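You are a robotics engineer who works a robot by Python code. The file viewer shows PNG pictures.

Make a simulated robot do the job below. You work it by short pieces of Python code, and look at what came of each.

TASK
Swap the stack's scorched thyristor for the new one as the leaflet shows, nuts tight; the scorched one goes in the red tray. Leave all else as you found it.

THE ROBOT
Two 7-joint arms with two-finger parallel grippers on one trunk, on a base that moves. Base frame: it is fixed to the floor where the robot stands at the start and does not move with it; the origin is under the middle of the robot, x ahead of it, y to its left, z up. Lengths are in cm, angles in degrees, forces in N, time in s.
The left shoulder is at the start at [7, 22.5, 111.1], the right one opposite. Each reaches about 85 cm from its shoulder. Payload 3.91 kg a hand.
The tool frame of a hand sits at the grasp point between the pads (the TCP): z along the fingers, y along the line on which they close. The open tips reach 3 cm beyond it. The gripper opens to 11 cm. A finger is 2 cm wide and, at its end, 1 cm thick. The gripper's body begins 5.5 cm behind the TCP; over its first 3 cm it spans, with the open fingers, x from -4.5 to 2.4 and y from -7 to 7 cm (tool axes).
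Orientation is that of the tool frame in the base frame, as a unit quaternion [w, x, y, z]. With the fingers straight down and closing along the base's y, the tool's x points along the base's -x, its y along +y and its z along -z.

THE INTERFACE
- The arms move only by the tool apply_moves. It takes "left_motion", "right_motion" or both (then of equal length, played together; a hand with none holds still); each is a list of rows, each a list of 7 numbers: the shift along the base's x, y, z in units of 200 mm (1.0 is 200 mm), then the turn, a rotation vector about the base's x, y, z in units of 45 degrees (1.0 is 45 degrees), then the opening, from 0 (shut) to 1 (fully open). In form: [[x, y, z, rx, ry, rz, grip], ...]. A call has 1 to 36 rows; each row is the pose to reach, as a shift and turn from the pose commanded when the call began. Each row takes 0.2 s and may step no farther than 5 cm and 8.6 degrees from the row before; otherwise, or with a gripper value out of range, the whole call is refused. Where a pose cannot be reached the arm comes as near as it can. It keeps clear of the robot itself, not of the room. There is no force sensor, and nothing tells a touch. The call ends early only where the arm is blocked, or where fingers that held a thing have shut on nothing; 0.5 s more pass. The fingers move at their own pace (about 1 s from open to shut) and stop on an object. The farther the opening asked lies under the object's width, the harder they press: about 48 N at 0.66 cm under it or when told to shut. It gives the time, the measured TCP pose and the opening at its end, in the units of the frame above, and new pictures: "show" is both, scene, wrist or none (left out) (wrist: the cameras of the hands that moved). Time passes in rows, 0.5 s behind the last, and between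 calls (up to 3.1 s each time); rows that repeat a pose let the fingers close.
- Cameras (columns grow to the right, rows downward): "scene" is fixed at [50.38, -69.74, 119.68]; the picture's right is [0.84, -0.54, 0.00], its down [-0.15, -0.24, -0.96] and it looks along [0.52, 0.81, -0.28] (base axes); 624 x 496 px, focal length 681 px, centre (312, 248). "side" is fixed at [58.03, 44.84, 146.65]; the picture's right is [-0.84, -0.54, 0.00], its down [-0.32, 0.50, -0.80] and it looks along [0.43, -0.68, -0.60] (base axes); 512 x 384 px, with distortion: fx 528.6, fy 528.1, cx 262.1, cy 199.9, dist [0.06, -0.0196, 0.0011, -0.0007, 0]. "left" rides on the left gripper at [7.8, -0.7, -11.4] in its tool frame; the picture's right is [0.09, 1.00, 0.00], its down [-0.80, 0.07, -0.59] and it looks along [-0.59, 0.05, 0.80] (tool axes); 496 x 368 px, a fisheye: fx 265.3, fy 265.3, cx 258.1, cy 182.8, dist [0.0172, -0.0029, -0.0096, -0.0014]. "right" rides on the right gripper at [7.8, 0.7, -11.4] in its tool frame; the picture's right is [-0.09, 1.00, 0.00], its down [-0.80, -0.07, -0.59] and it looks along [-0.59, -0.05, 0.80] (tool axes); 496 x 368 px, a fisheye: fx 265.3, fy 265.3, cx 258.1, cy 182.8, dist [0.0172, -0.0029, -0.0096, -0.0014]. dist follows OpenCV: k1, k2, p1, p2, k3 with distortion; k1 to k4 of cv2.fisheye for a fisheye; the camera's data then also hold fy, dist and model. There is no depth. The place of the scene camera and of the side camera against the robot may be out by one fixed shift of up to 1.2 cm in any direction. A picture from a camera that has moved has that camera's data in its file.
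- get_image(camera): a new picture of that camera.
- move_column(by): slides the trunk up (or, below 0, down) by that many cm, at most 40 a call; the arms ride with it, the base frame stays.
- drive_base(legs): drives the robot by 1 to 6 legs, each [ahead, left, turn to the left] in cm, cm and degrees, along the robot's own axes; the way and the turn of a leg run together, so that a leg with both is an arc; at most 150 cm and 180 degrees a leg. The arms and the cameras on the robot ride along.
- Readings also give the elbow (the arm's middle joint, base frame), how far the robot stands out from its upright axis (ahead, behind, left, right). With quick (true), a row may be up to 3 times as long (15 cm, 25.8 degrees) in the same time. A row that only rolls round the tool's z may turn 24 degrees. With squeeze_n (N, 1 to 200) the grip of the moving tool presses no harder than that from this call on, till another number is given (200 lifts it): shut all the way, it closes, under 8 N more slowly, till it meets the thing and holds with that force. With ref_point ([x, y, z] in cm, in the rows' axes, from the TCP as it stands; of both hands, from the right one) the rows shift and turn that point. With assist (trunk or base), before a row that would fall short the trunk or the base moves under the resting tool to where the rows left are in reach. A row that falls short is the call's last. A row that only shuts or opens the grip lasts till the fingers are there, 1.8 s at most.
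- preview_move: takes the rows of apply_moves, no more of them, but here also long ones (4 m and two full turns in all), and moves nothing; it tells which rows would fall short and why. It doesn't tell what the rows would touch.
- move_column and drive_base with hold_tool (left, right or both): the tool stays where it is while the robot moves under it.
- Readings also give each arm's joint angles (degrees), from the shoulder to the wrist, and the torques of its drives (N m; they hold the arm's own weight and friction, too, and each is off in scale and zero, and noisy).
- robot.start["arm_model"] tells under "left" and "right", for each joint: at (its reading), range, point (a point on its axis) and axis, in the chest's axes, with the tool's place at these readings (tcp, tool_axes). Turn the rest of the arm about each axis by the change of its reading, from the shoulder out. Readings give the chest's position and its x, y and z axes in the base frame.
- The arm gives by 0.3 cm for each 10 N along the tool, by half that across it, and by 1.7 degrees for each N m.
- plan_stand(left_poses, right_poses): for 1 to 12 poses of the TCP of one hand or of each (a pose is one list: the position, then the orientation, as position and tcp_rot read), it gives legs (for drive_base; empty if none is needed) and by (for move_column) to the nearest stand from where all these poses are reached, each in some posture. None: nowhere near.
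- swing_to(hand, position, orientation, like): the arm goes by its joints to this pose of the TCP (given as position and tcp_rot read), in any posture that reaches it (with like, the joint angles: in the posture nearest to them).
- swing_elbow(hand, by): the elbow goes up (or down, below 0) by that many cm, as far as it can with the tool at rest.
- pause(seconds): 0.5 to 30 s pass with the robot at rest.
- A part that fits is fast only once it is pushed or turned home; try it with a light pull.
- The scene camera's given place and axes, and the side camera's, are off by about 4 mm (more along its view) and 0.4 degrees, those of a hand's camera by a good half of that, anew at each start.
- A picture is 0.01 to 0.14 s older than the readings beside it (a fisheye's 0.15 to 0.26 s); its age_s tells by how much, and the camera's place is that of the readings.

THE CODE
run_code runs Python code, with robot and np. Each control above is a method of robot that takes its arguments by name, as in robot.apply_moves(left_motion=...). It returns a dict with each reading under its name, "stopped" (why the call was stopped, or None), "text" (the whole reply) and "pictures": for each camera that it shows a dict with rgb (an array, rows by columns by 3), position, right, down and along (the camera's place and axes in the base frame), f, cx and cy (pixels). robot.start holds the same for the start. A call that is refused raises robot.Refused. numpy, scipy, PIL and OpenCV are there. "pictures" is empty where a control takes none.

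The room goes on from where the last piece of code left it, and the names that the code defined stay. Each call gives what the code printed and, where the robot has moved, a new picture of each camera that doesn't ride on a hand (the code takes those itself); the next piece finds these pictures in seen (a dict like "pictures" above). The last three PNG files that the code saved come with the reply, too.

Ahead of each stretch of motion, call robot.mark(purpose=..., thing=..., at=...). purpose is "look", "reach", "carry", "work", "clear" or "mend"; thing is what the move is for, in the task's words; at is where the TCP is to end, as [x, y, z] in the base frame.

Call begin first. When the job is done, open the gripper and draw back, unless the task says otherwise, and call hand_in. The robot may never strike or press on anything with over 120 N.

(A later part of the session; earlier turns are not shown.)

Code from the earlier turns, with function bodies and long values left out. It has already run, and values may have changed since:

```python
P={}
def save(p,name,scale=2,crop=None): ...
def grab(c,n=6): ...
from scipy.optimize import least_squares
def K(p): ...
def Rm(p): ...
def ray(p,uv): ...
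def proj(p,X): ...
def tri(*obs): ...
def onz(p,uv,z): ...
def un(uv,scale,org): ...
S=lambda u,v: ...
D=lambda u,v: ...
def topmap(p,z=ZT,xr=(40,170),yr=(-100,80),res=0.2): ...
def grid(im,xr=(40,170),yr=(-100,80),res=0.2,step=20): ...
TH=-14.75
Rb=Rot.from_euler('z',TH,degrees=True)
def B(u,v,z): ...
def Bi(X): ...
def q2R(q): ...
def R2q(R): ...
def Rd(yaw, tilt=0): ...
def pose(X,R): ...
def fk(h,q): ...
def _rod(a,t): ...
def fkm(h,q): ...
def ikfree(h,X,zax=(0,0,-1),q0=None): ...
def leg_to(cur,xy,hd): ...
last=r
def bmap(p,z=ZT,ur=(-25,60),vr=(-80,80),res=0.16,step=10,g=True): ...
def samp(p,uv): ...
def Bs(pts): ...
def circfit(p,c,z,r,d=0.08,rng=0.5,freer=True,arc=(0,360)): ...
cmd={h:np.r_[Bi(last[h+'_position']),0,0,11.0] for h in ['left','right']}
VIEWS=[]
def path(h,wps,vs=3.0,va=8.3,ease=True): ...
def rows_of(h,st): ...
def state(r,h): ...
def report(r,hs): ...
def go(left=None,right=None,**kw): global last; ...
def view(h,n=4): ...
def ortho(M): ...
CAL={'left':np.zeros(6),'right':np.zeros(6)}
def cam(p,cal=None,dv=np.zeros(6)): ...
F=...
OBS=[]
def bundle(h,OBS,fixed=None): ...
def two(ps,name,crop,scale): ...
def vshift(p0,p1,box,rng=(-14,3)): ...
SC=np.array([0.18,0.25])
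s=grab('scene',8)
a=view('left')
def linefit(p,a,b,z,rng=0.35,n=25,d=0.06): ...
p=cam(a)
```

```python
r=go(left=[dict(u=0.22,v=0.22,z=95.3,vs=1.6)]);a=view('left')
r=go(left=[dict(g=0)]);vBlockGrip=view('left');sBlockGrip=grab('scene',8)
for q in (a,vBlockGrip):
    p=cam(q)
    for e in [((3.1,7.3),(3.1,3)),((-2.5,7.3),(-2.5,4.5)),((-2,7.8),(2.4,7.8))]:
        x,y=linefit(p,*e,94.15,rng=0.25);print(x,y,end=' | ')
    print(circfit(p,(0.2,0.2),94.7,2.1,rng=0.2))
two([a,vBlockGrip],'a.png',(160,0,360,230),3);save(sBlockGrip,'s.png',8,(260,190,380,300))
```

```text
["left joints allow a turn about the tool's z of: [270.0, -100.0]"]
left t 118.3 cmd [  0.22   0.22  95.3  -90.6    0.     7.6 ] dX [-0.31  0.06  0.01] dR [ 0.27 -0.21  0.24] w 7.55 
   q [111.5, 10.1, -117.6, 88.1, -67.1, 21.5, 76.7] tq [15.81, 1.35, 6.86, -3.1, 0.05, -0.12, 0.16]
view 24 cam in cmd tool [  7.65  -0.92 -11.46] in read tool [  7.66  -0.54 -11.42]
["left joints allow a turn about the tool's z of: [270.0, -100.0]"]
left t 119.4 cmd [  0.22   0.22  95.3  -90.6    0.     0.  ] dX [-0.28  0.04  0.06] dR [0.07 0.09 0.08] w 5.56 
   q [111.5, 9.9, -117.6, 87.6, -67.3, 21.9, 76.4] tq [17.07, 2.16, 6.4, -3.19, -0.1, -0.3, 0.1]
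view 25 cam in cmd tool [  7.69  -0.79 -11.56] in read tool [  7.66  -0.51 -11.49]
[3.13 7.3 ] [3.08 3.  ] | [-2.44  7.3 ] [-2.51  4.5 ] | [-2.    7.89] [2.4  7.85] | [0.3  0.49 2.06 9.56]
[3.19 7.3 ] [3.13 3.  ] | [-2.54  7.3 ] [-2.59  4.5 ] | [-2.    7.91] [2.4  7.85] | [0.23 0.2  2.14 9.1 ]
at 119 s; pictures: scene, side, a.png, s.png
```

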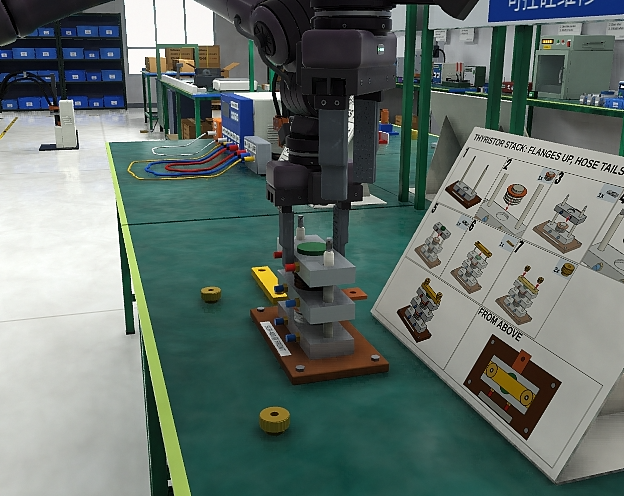

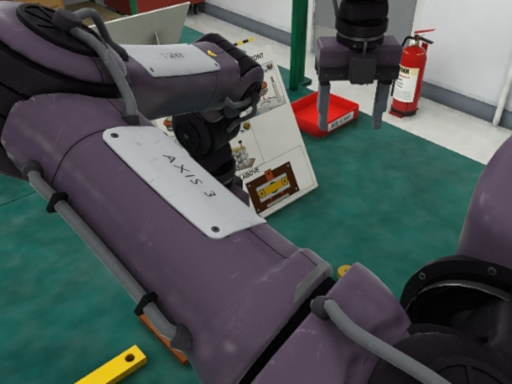

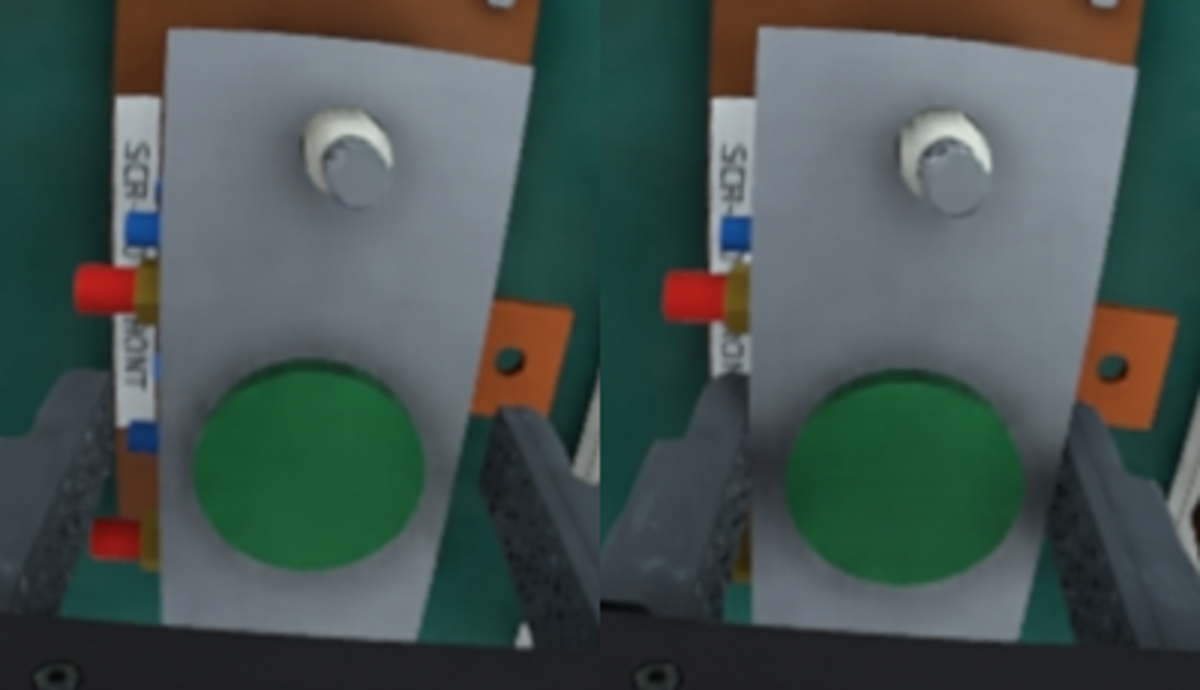

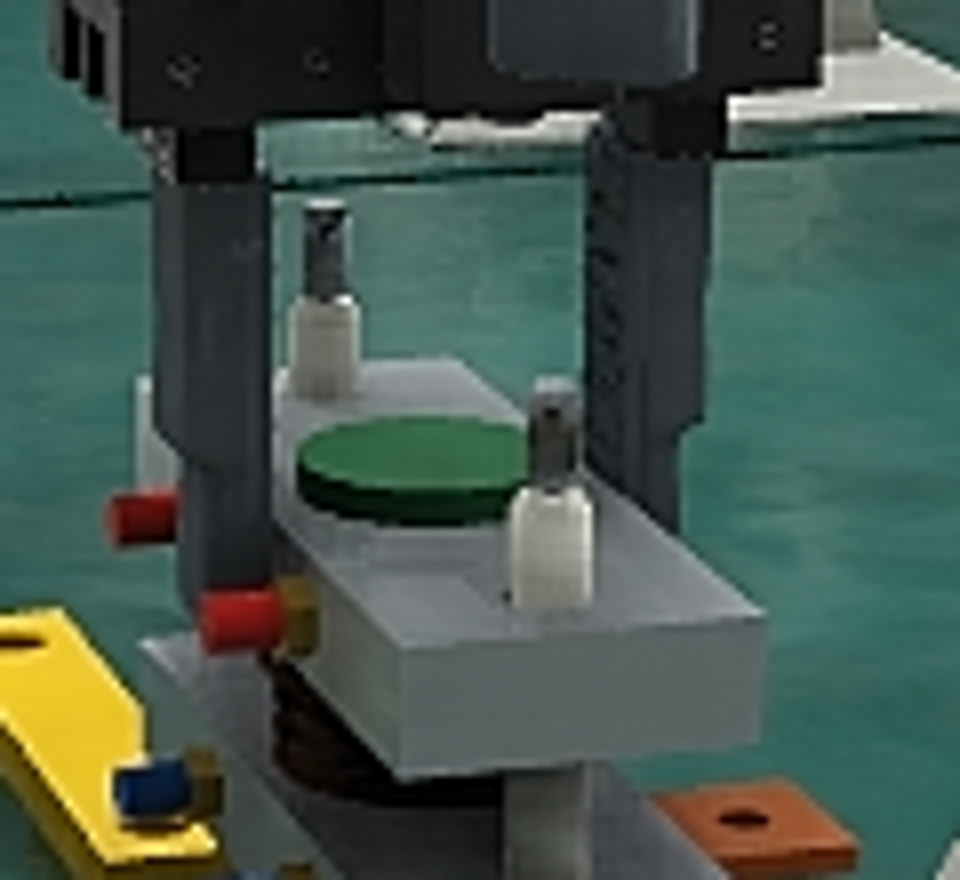

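```python
vBlockGrip=view('left');sBlockGrip=grab('scene',8)
robot.mark(purpose='carry',thing='top cooling block',at=[float(a) for a in B(-8,24,110)])
r=go(left=[dict(z=96.3,vs=0.5),dict(z=101.3,vs=0.85)])
```

```text
view 26 cam in cmd tool [  7.69  -0.79 -11.56] in read tool [  7.66  -0.51 -11.49]
["left joints allow a turn about the tool's z of: [270.0, -100.0]"]
left t 121.4 cmd [  0.22   0.22 101.3  -90.6    0.     0.  ] dX [-0.08 -0.06  0.09] dR [0.23 0.11 0.24] w 5.56 
   q [118.2, 10.4, -115.5, 88.1, -71.2, 28.2, 75.6] tq [18.29, 2.48, 7.02, -4.66, 0.02, -0.01, 0.14]
at 121 s; pictures: scene, side
```

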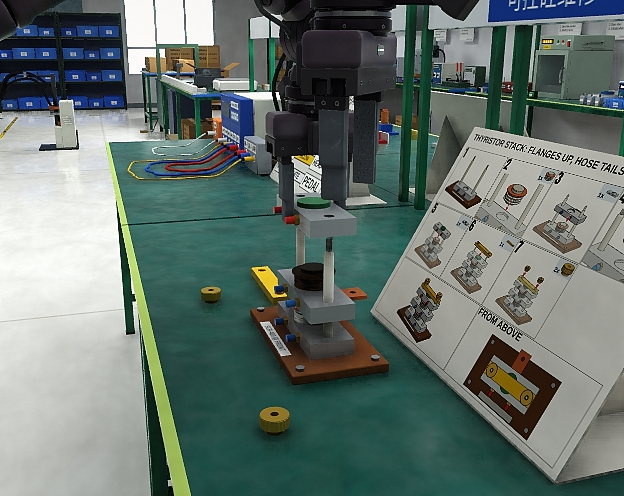

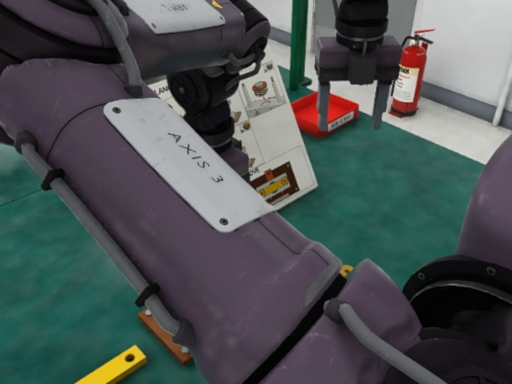

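```python
vBlockUp=view('left',8);sBlockUp=grab('scene',8)
two([vBlockGrip,vBlockUp],'a.png',(160,0,360,230),3);save(sBlockUp,'s.png',8,(260,180,380,310))
```

```text
view 27 cam in cmd tool [  7.64  -0.83 -11.61] in read tool [  7.75  -0.74 -11.49]
at 121 s; pictures: a.png, s.png
```

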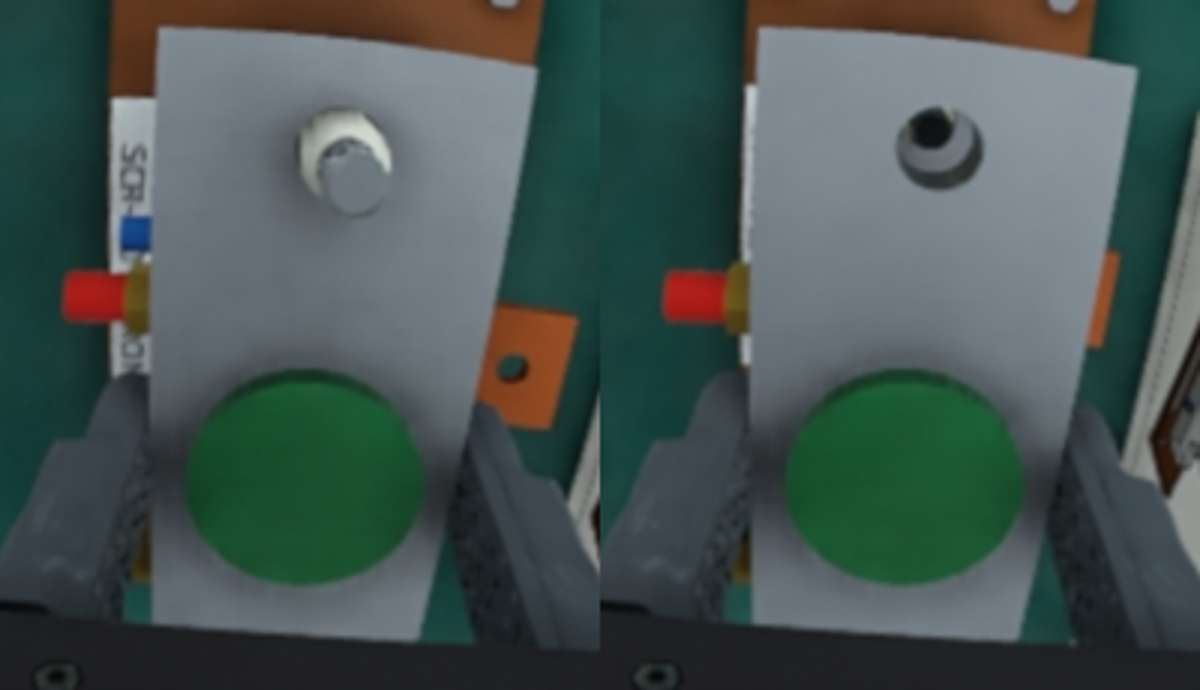

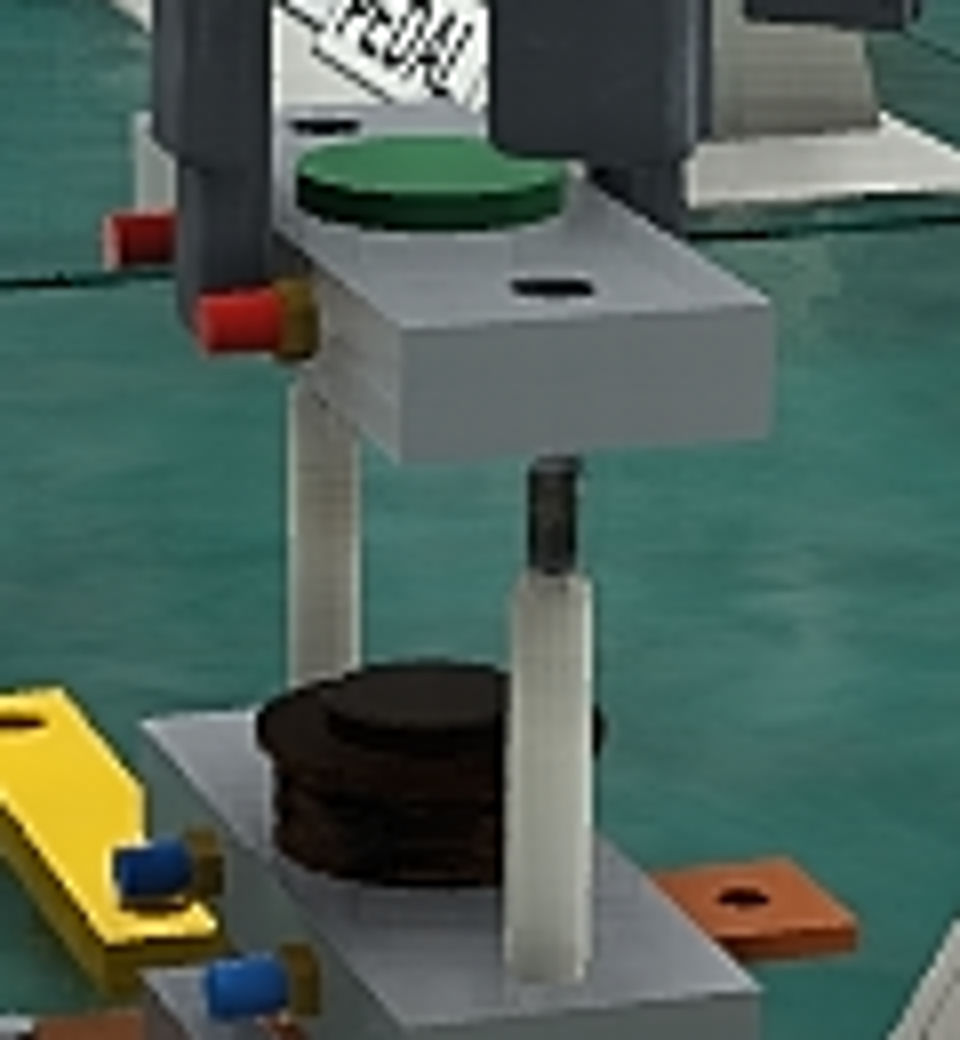

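```python
robot.mark(purpose='reach',thing='scorched thyristor',at=[float(a) for a in B(0.3,0.3,93.2)])
r=go(left=[dict(u=-1,v=3,z=104),dict(u=-12,v=22,z=110)],right=[dict(u=-3,v=-20,z=109,yaw=118,g=7.4),dict(u=0.3,v=-3,z=103,yaw=91,g=7.8),dict(v=0.3,z=100,yaw=89.5,vs=2)])
```

```text
["left joints allow a turn about the tool's z of: [230.0, -110.0]", "right joints allow a turn about the tool's z of: [100.0, -280.0]"]
left t 125.2 cmd [-12.   22.  110.  -90.6   0.    0. ] dX [-0.19  0.01  0.13] dR [-0.07 -0.09  0.24] w 5.56 
   q [150.9, 53.2, -127.9, 126.0, -82.9, 34.7, 62.6] tq [10.63, -6.1, 6.59, -5.21, -0.04, -0.06, 0.13]
right t 125.2 cmd [  0.3   0.3 100.   89.5   0.    7.8] dX [-0.3 -0.   0.1] dR [-0.2   0.3   0.14] w 7.65 
   q [115.7, 2.4, -115.0, 81.4, -70.5, 28.9, 78.5] tq [17.28, 3.37, 5.98, -3.46, -0.13, 0.07, 0.0]
at 125 s; pictures: scene, side
```

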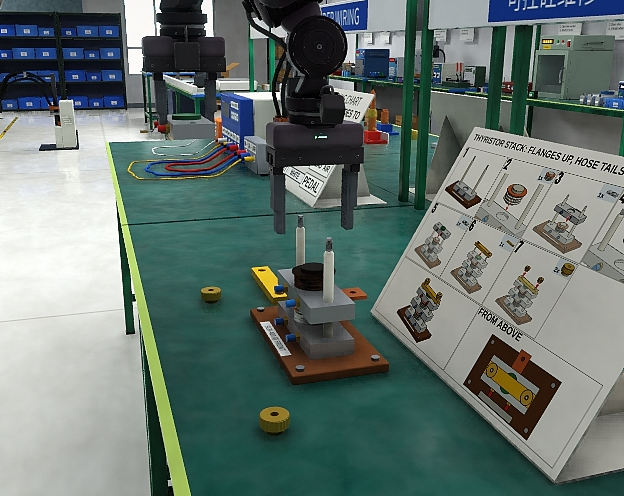

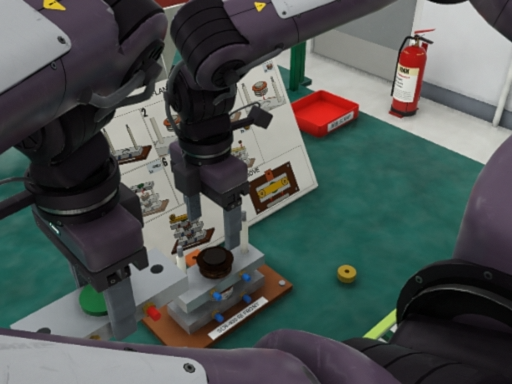

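```python
b=view('right',8);s=grab('scene',8);vThyHover=b
# right camera: fit mount from the views so far
approx={13:dict(nR=(517,267),b1=(770,104),b3=(446,88),b4=(454,238)),16:dict(b2=(229,177),b4=(567,73),b3=(600,239))}
for k in F: F[k][0][2]=97.9 if k[0]=='n' else 83.2
for i,d in approx.items():
    p=cam(VIEWS[i])
    for k,uv in d.items():
        z=F[k][0][2];c=Bi(onz(p,un(uv,2,(0,0)),z));f=circfit(p,c,z,F[k][1],rng=0.12)
        print(i,k,c[:2],f);OBS.append((i,k,proj(p,B(f[0],f[1],z))[0]))
p=cam(VIEWS[14]);f=circfit(p,(0.3,-5.6),97.9,1.48,rng=0.3);OBS.append((14,'nR',proj(p,B(f[0],f[1],97.9))[0]))
p=cam(VIEWS[16]);f=circfit(p,(0.3,-5.5),98.01,1.48,rng=0.3);OBS.append((16,'nR',proj(p,B(f[0],f[1],97.9))[0]))
cal,pt,dv=bundle('right',OBS);print(cal,pt,dv,sep='\n');CAL['right']=cal
p=cam(b)
for z in (91.4,91.8): print(circfit(p,(0.3,0.3),z,2.75,rng=0.4))
save(b,'b.png');save(np.clip(255*(bmap(p,91.7,(-5,5),(-11,11),0.02,1)/255.)**0.6,0,255).astype(np.uint8),'a.png',1)
save((255*(s['rgb']/255.)**0.6).astype(np.uint8),'s.png',8,(260,200,380,320))
```

```text
view 28 cam in cmd tool [  7.83   0.85 -11.52] in read tool [  7.86   0.63 -11.39]
13 nR [ 0.4  -5.57] [ 0.51 -5.62  1.52 11.11]
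13 b1 [-4.36 10.04] [-4.3  10.09  0.51 13.07]
13 b3 [-4.28 -9.6 ] [-4.23 -9.63  0.51 11.55]
13 b4 [ 5.35 -9.59] [ 5.36 -9.62  0.51 12.55]
16 b2 [ 5.48 10.18] [ 5.46 10.25  0.51 13.48]
16 b4 [ 4.87 -9.49] [ 4.9  -9.5   0.52 14.32]
16 b3 [-4.62 -9.21] [-4.67 -9.2   0.51 12.42]
cost 13.070545262798147 sd [0.09 0.05 0.23 0.1  0.14 0.18] [0.08 0.12 0.26]
[-0.02  0.03  0.02 -0.08  0.12 -0.13]
{'b1': array([-4.48,  9.88, 83.86]), 'b2': array([ 5.42, 10.04, 83.35]), 'b3': array([-4.4 , -9.38, 83.69]), 'b4': array([ 4.99, -9.5 , 83.74]), 'nL': array([ 0.31,  6.17, 98.09]), 'nR': array([ 0.33, -5.53, 98.09])}
{1: array([-0.01, -0.01, -0.02, -0.08, -0.  ,  0.02]), 13: array([-0.03,  0.01, -0.02,  0.05,  0.06, -0.13]), 14: array([ 0.05,  0.  ,  0.03,  0.  , -0.01, -0.  ]), 16: array([ 0.  , -0.  ,  0.  , -0.04,  0.01,  0.15])}
[ 0.33  0.39  2.85 14.97]
[ 0.32  0.24  2.8  15.11]
at 125 s; pictures: b.png, a.png, s.png
```

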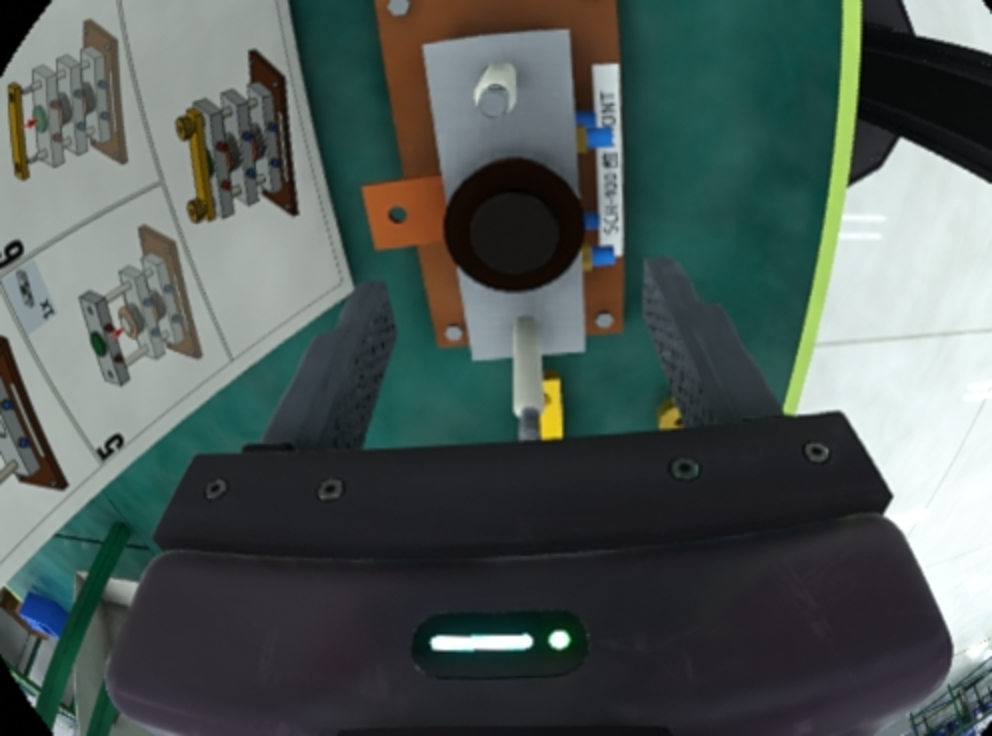

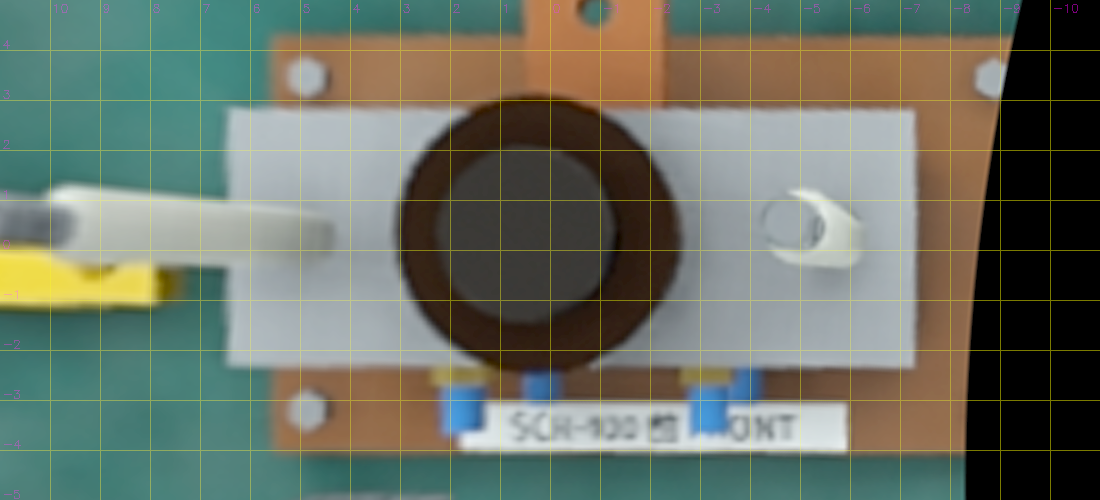

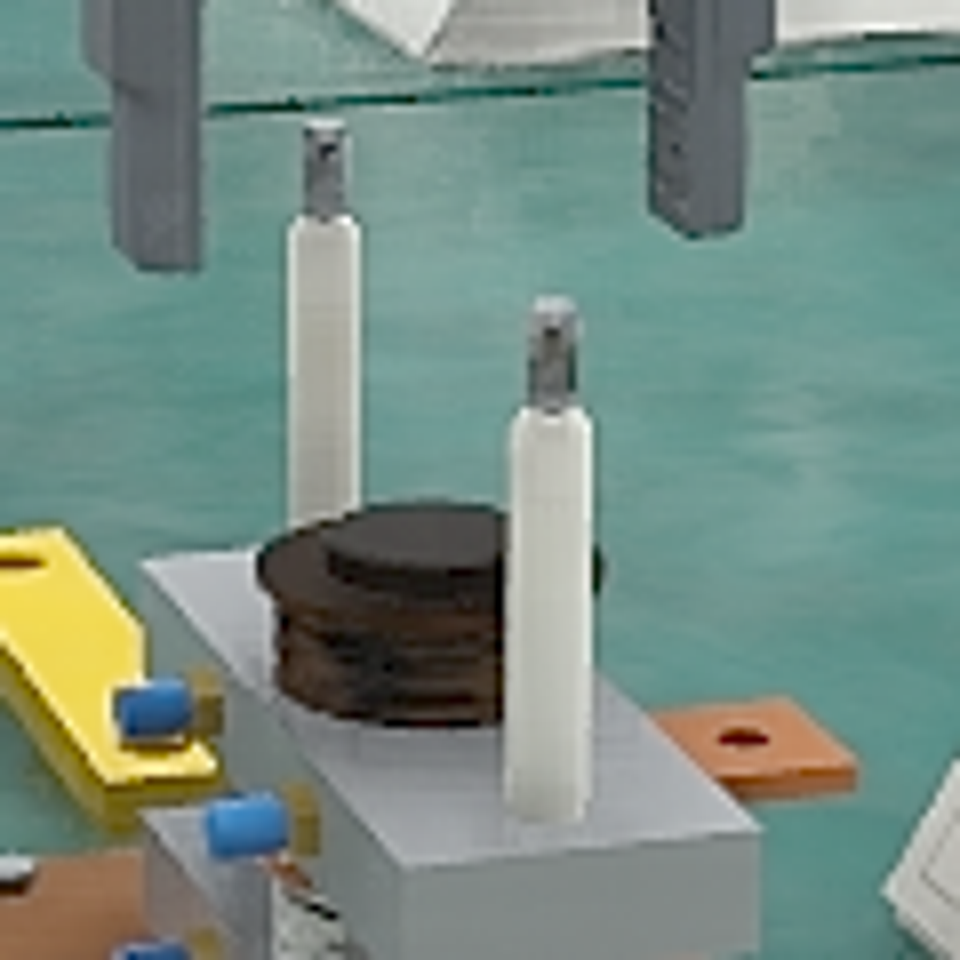

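```python
r=go(right=[dict(u=0.32,v=0.28,z=93.2,vs=1.8),dict(g=0)])
vThyGrip=view('right');sThyGrip=grab('scene',8)
assert 5<r['right_grip_width']<5.9
robot.mark(purpose='carry',thing='scorched thyristor',at=[float(a) for a in B(31,-58,87)])
r=go(right=[dict(z=94.2,vs=0.5),dict(z=103,vs=2.2)])
```

```text
["right joints allow a turn about the tool's z of: [100.0, -270.0]"]
right t 127.6 cmd [ 0.32  0.28 93.2  89.5   0.    0.  ] dX [-0.32  0.03  0.13] dR [-0.41  0.03  0.3 ] w 5.46 
   q [109.0, 1.1, -118.9, 80.9, -64.8, 22.9, 80.3] tq [17.52, 1.88, 6.47, -3.12, 0.15, 0.15, -0.03]
view 29 cam in cmd tool [  7.77   1.07 -11.5 ] in read tool [  7.87   0.79 -11.31]
["right joints allow a turn about the tool's z of: [100.0, -280.0]"]
right t 129.4 cmd [  0.32   0.28 103.    89.5    0.     0.  ] dX [-0.39  0.08 -0.08] dR [-0.25  0.05  0.14] w 5.46 
   q [119.2, 2.4, -114.3, 81.3, -72.2, 32.1, 78.0] tq [17.37, 4.16, 6.23, -4.07, -0.06, -0.02, 0.01]
at 129 s; pictures: scene, side
```

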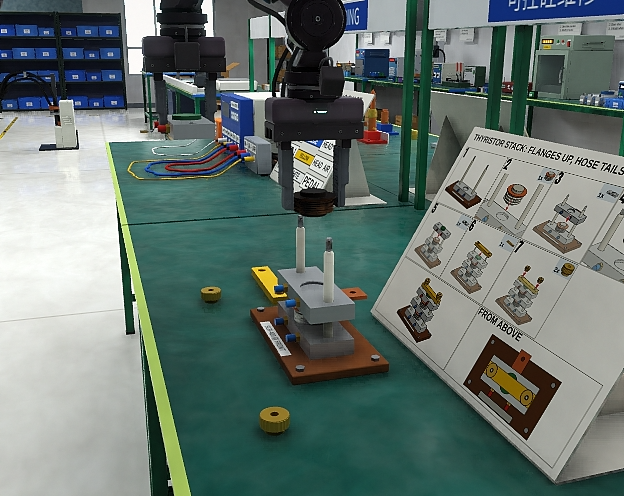

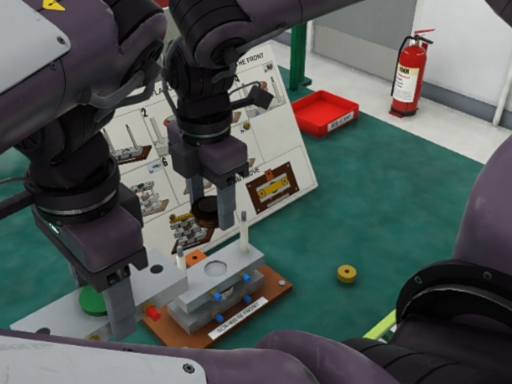

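```python
b=view('right',8);s=grab('scene',8);vThyUp=b;sThyUp=s;a=view('left')
two([vThyGrip,b],'a.png',(160,0,360,230),3);save(s,'s.png',8,(260,170,380,320))
for p,uvs,sc_ in [(cam(VIEWS[13]),[(33,434),(98,433),(66,517)],2)]:
    for uv in uvs: print('tray',Bi(onz(p,un(uv,sc_,(0,0)),85.2)))
print('tray FL',[ (Bi(x),e) for x,e in [tri((cam(VIEWS[13]),un((98,433),2,(0,0))),(dict(P['side'],position=P['side']['position']+[0.2,0.2,-1.05]),un((800,316),2.5,(0,0))))]])
# robot's own column and base, seen by the left camera
print('estop',Bi(tri((cam(VIEWS[2]),un((229,127),2,(0,0))),(cam(VIEWS[15]),un((206,93),2,(0,0))))[0]))
print('column foot',Bi(tri((cam(VIEWS[2]),un((259,170),2,(0,0))),(cam(VIEWS[15]),un((222,147),2,(0,0))))[0]))
save(a,'b.png')
```

```text
view 30 cam in cmd tool [  7.7    0.95 -11.58] in read tool [  7.83   0.59 -11.63]
view 31 cam in cmd tool [  7.78  -0.9  -11.52] in read tool [  7.69  -0.73 -11.43]
tray [ 23.33 -59.82  85.2 ]
tray [ 22.17 -47.19  85.2 ]
tray [ 38.83 -65.63  85.2 ]
tray FL [(array([ 18.5 , -42.66,  89.6 ]), [0.95, 0.95])]
estop [-56.09  17.29  27.76]
column foot [-54.19   6.82  27.04]
at 129 s; pictures: a.png, s.png, b.png
```

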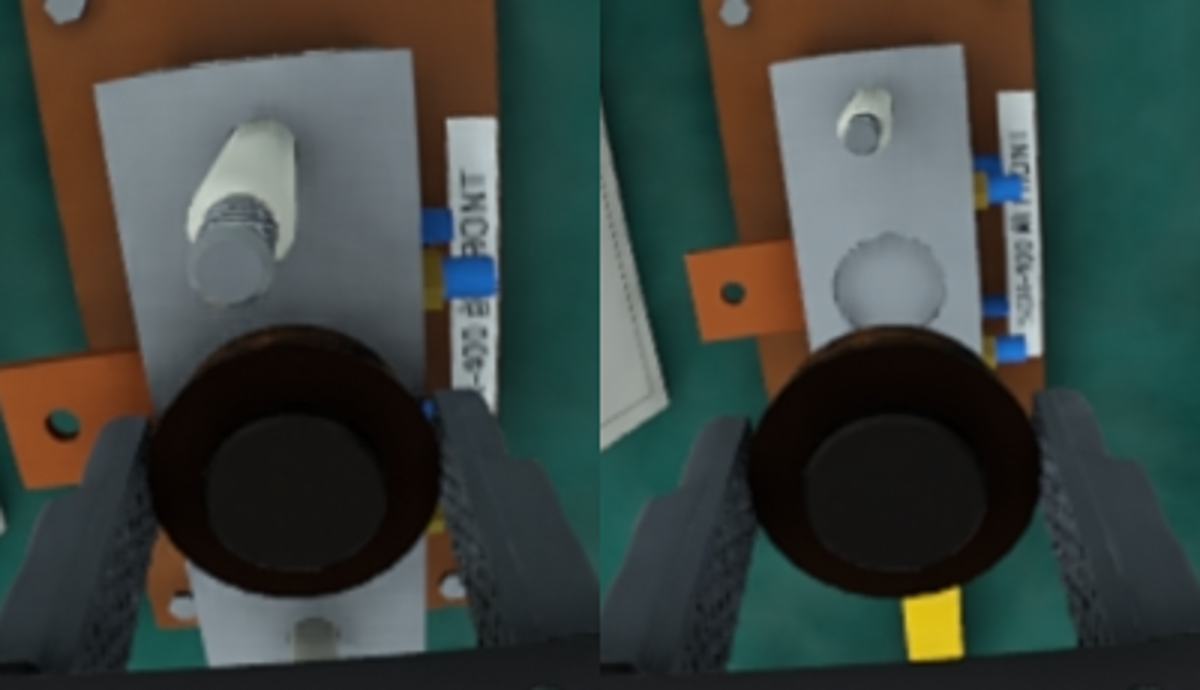

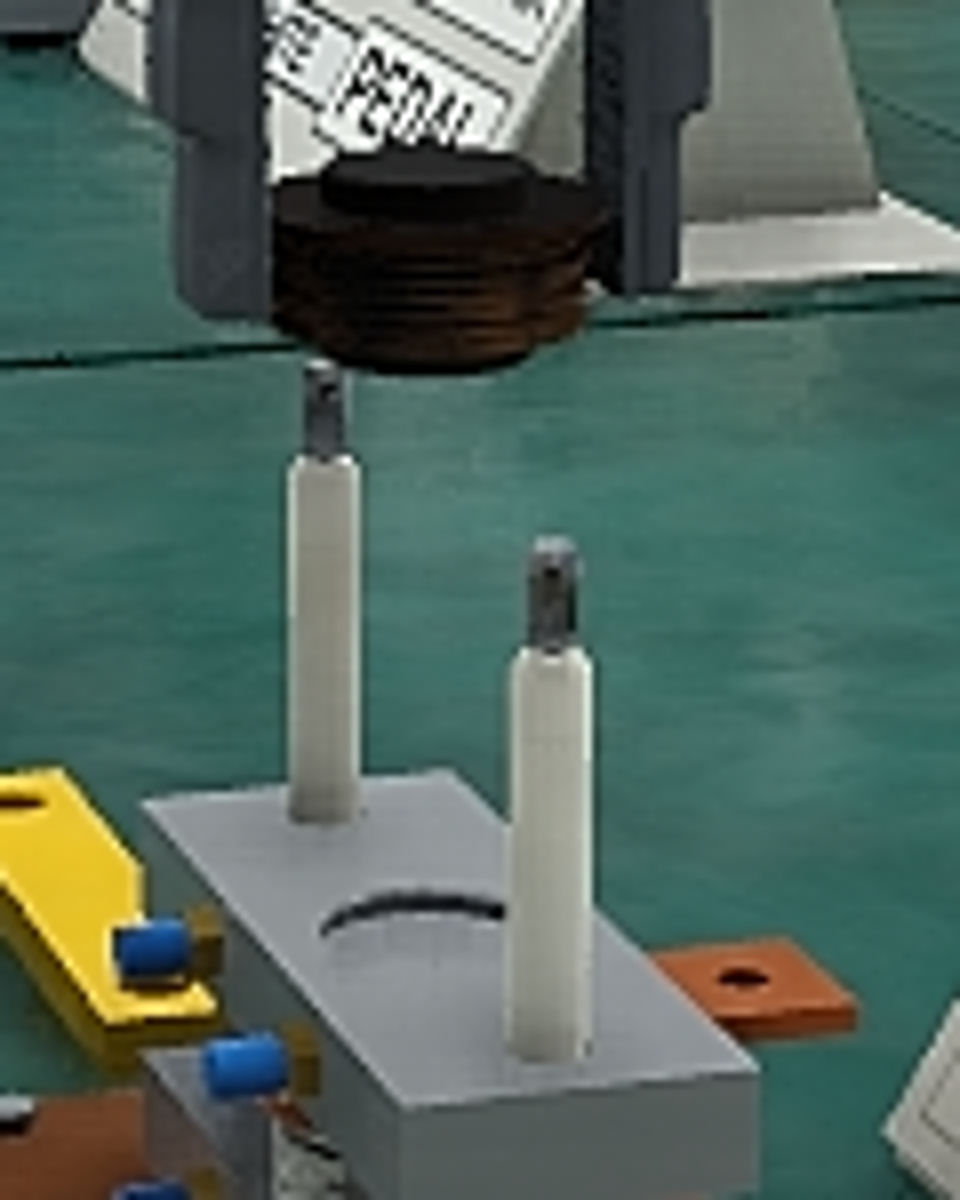

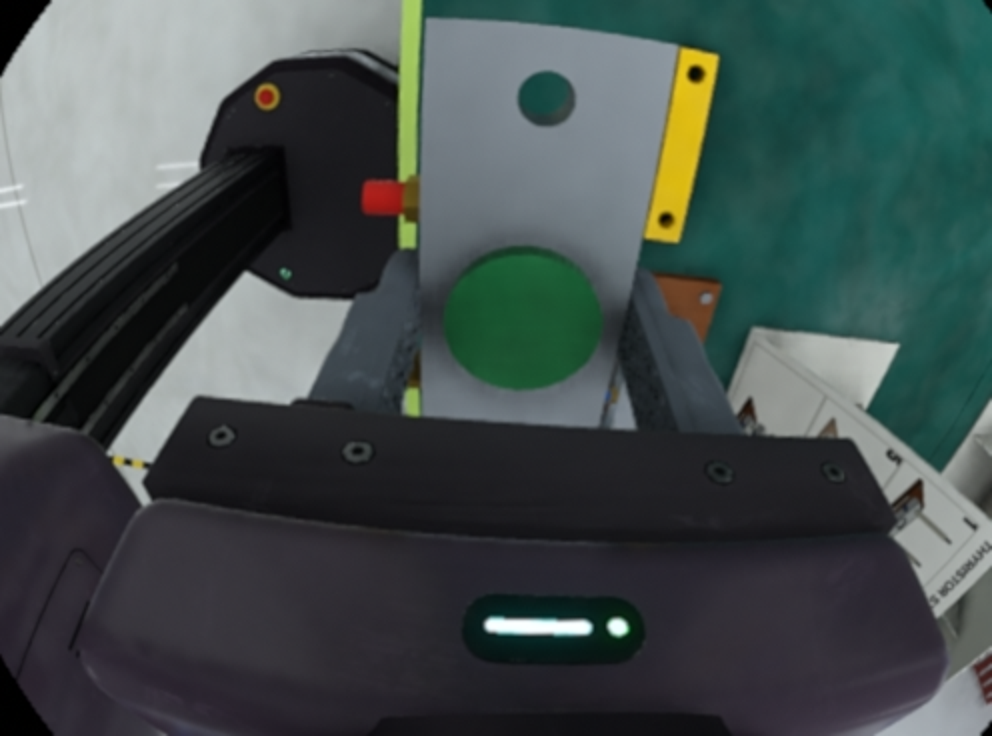

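```python
X,e=tri((P['scene'],un((459,68),4,(360,110))),(P['side'],un((36,327),4,(60,30))));print('leaflet top',Bi(X),e)
assert Bi(X)[0]>21 and X[2]<113
OFF={'left':np.array([-0.18,0,0.14]),'right':np.array([-0.31,-0.02,0.05])};YOFF={'left':0.16,'right':0.17}
def resync(r):
    global last
    last=r
    for h in cmd:
        x,e=state(r,h);cmd[h][:3]=x-OFF[h];cmd[h][3]+=e[2]-YOFF[h];print(h,cmd[h],e,r[h+'_grip_width'])
    b=r['robot x, y, heading'];print('base',Bi([b[0],b[1],0]),b[2]-TH,r['stopped'],'chest',r['chest position'][2])
r=go(right=[dict(v=-3,z=106),dict(u=0,v=-26,z=114)])
HOME=list(r['robot x, y, heading'])
leg=leg_to(HOME,B(-28,-33,0),TH);print(leg)
r=robot.drive_base(legs=[leg]);resync(r)
```

```text
leaflet top [ 25.68   6.32 109.27] [0.15, 0.15]
["right joints allow a turn about the tool's z of: [120.0, -220.0]"]
right t 132.2 cmd [  0.  -26.  114.   89.5   0.    0. ] dX [-0.47 -0.02  0.12] dR [-0.25  0.05  0.14] w 5.46 
   q [146.0, 33.2, -135.7, 96.0, -77.9, 42.7, 49.0] tq [14.54, -2.93, 6.05, -5.2, -0.11, -0.03, 0.05]
[22.061958092169117, -31.0288453659805, 0.25]
left [ 10.06  -8.93 109.88 -90.52   0.     0.  ] [0.   0.   0.24] 5.56
right [ 22.16 -56.95 113.93  89.72   0.     0.  ] [-0.09  0.07  0.39] 5.46
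base [-27.95 -33.41   0.  ] 0.4499999999999993 None chest 121.1
at 135 s; pictures: scene, side
```

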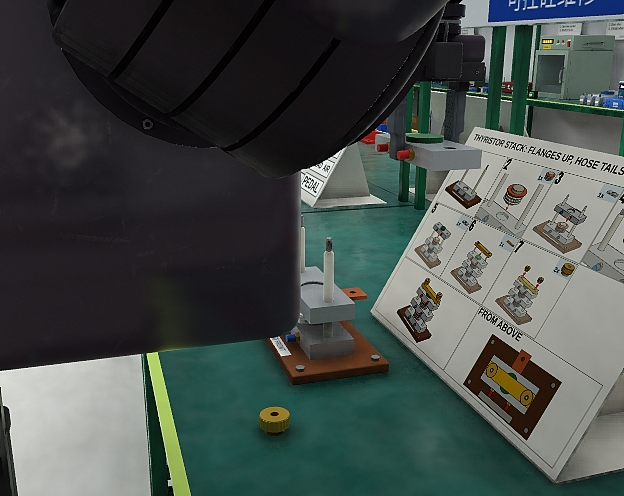

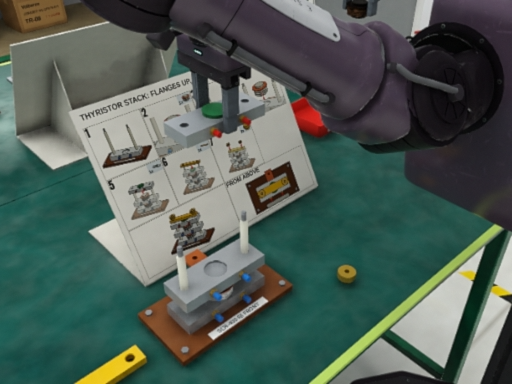

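```python
a=view('left');b=view('right');save(a,'a.png');save(b,'b.png')
save(bmap(cam(b),81.7,(0,60),(-80,0),0.08),'c.png',1)
```

```text
view 32 cam in cmd tool [  7.53  -0.83 -11.58] in read tool [  7.54  -0.63 -11.44]
view 33 cam in cmd tool [  7.82   0.99 -11.62] in read tool [  7.81   0.72 -11.56]
at 135 s; pictures: a.png, b.png, c.png
```

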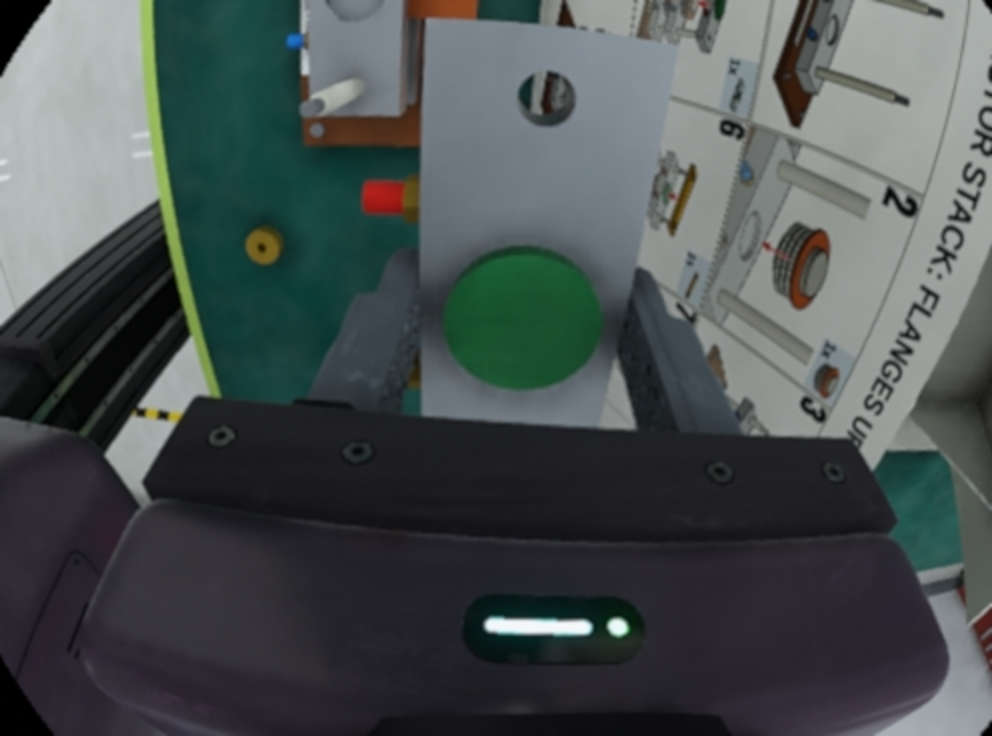

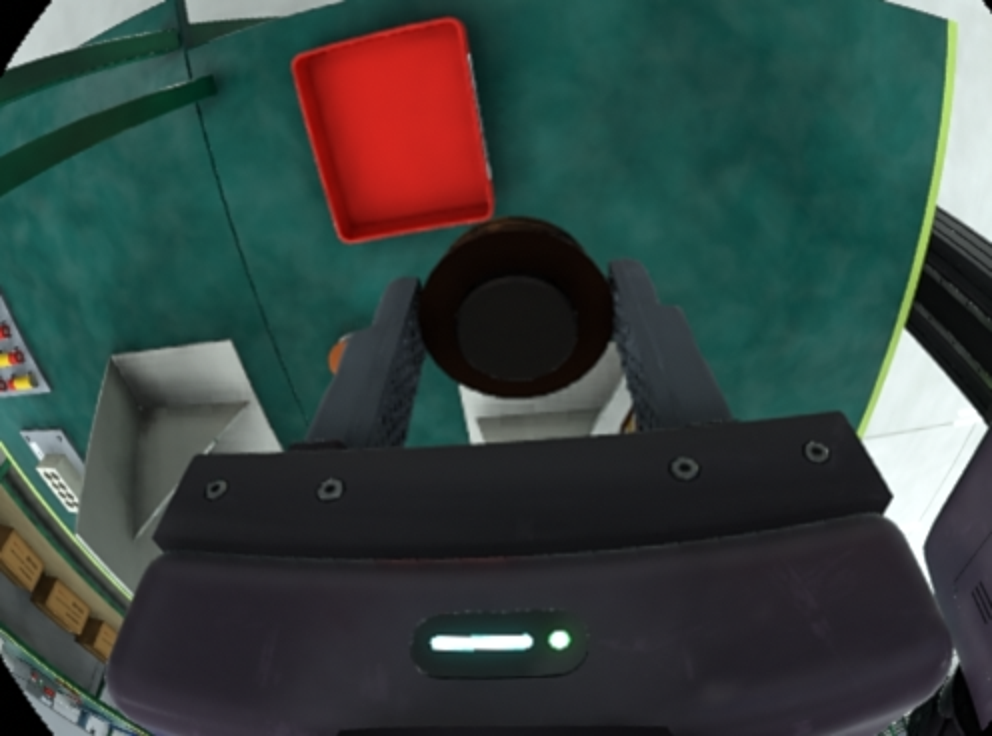

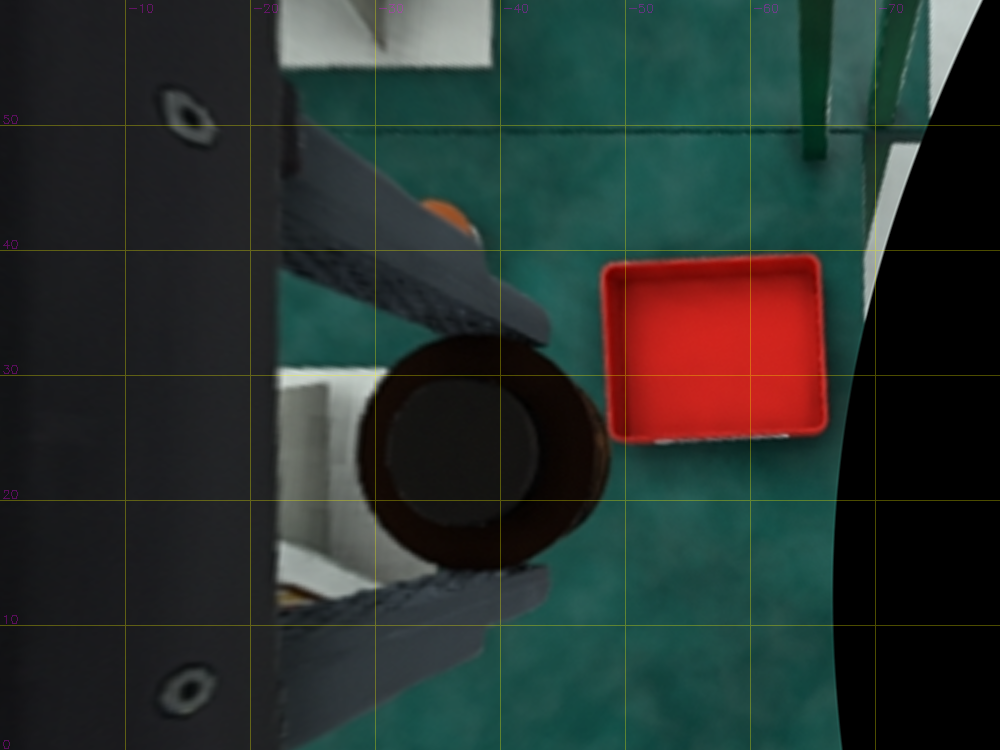

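```python
o,d=ray(P['scene'],(429,29));ob=Bi(o);db=Rb.inv().apply(d);print('sign corner',ob+db*(47-ob[0])/db[0])
st=path('right',[dict(u=27,v=-57.4,z=107),dict(u=31,v=-57.7,z=96),dict(z=87.2,vs=2.4),dict(z=85.95,vs=0.45)])
print(robot.preview_move(right_motion=rows_of('right',st))['text'])
r=go(right=[dict(u=27,v=-57.4,z=107),dict(u=31,v=-57.7,z=96)])
b=view('right');save(b,'b.png');save(bmap(cam(b),85.5,(15,50),(-72,-28),0.05,5),'c.png',1)
```

```text
sign corner [ 47.    63.47 123.73]
every row is in reach
["right joints allow a turn about the tool's z of: [130.0, -220.0]"]
right t 137.2 cmd [ 31.   -57.7   96.    89.72   0.     0.  ] dX [-0.43 -0.03  0.16] dR [-0.16 -0.02  0.17] w 5.46 
   q [113.7, 29.5, -130.0, 75.6, -68.0, 26.3, 44.4] tq [20.0, -0.92, 6.02, -4.1, -0.02, 0.1, 0.01]
view 34 cam in cmd tool [  7.8    1.05 -11.53] in read tool [  7.8    0.64 -11.35]
at 137 s; pictures: scene, side, b.png, c.png
```

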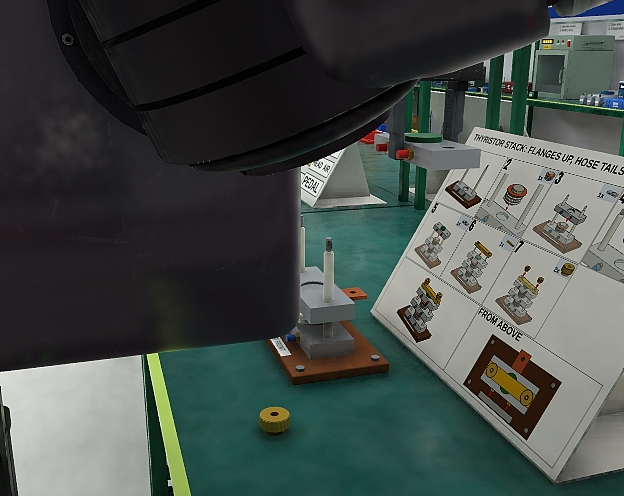

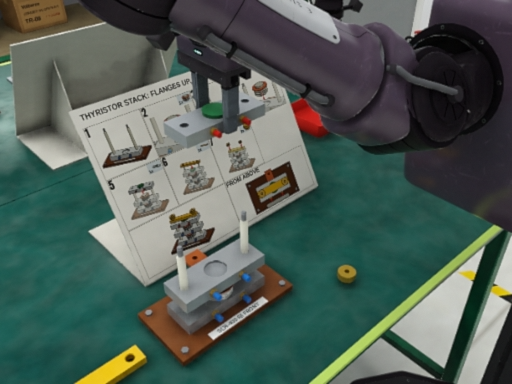

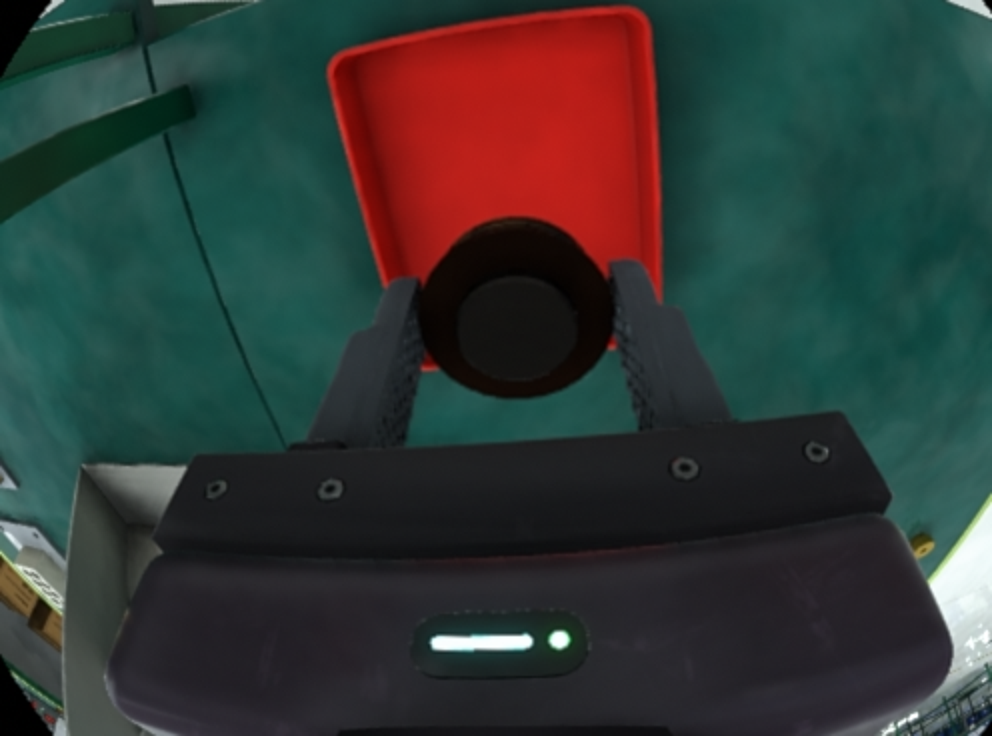

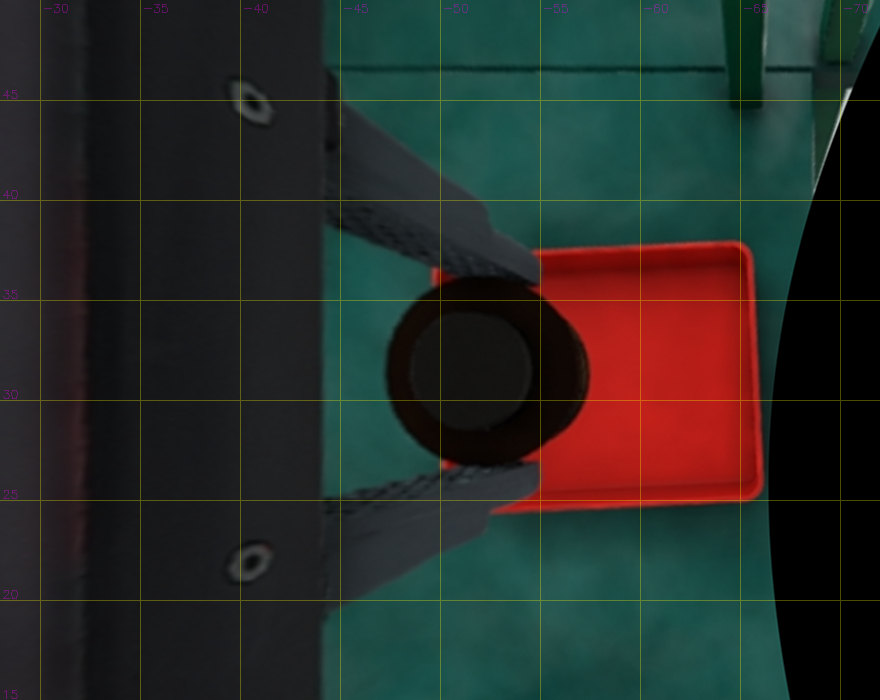

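```python
r=go(right=[dict(z=87.2,vs=2.4),dict(z=85.85,vs=0.45)])
b=view('right');save(b,'b.png')
```

```text
["right joints allow a turn about the tool's z of: [140.0, -220.0]"]
right t 138.9 cmd [ 31.   -57.7   85.85  89.72   0.     0.  ] dX [-0.37 -0.08  0.52] dR [-0.14 -0.18  0.24] w 5.46 
   q [98.4, 29.8, -124.1, 69.6, -63.9, 16.6, 42.0] tq [15.56, -0.08, 5.08, -1.08, 0.01, 0.24, 0.05]
view 35 cam in cmd tool [  7.88   1.12 -11.89] in read tool [  7.83   0.75 -11.35]
at 139 s; pictures: scene, side, b.png
```

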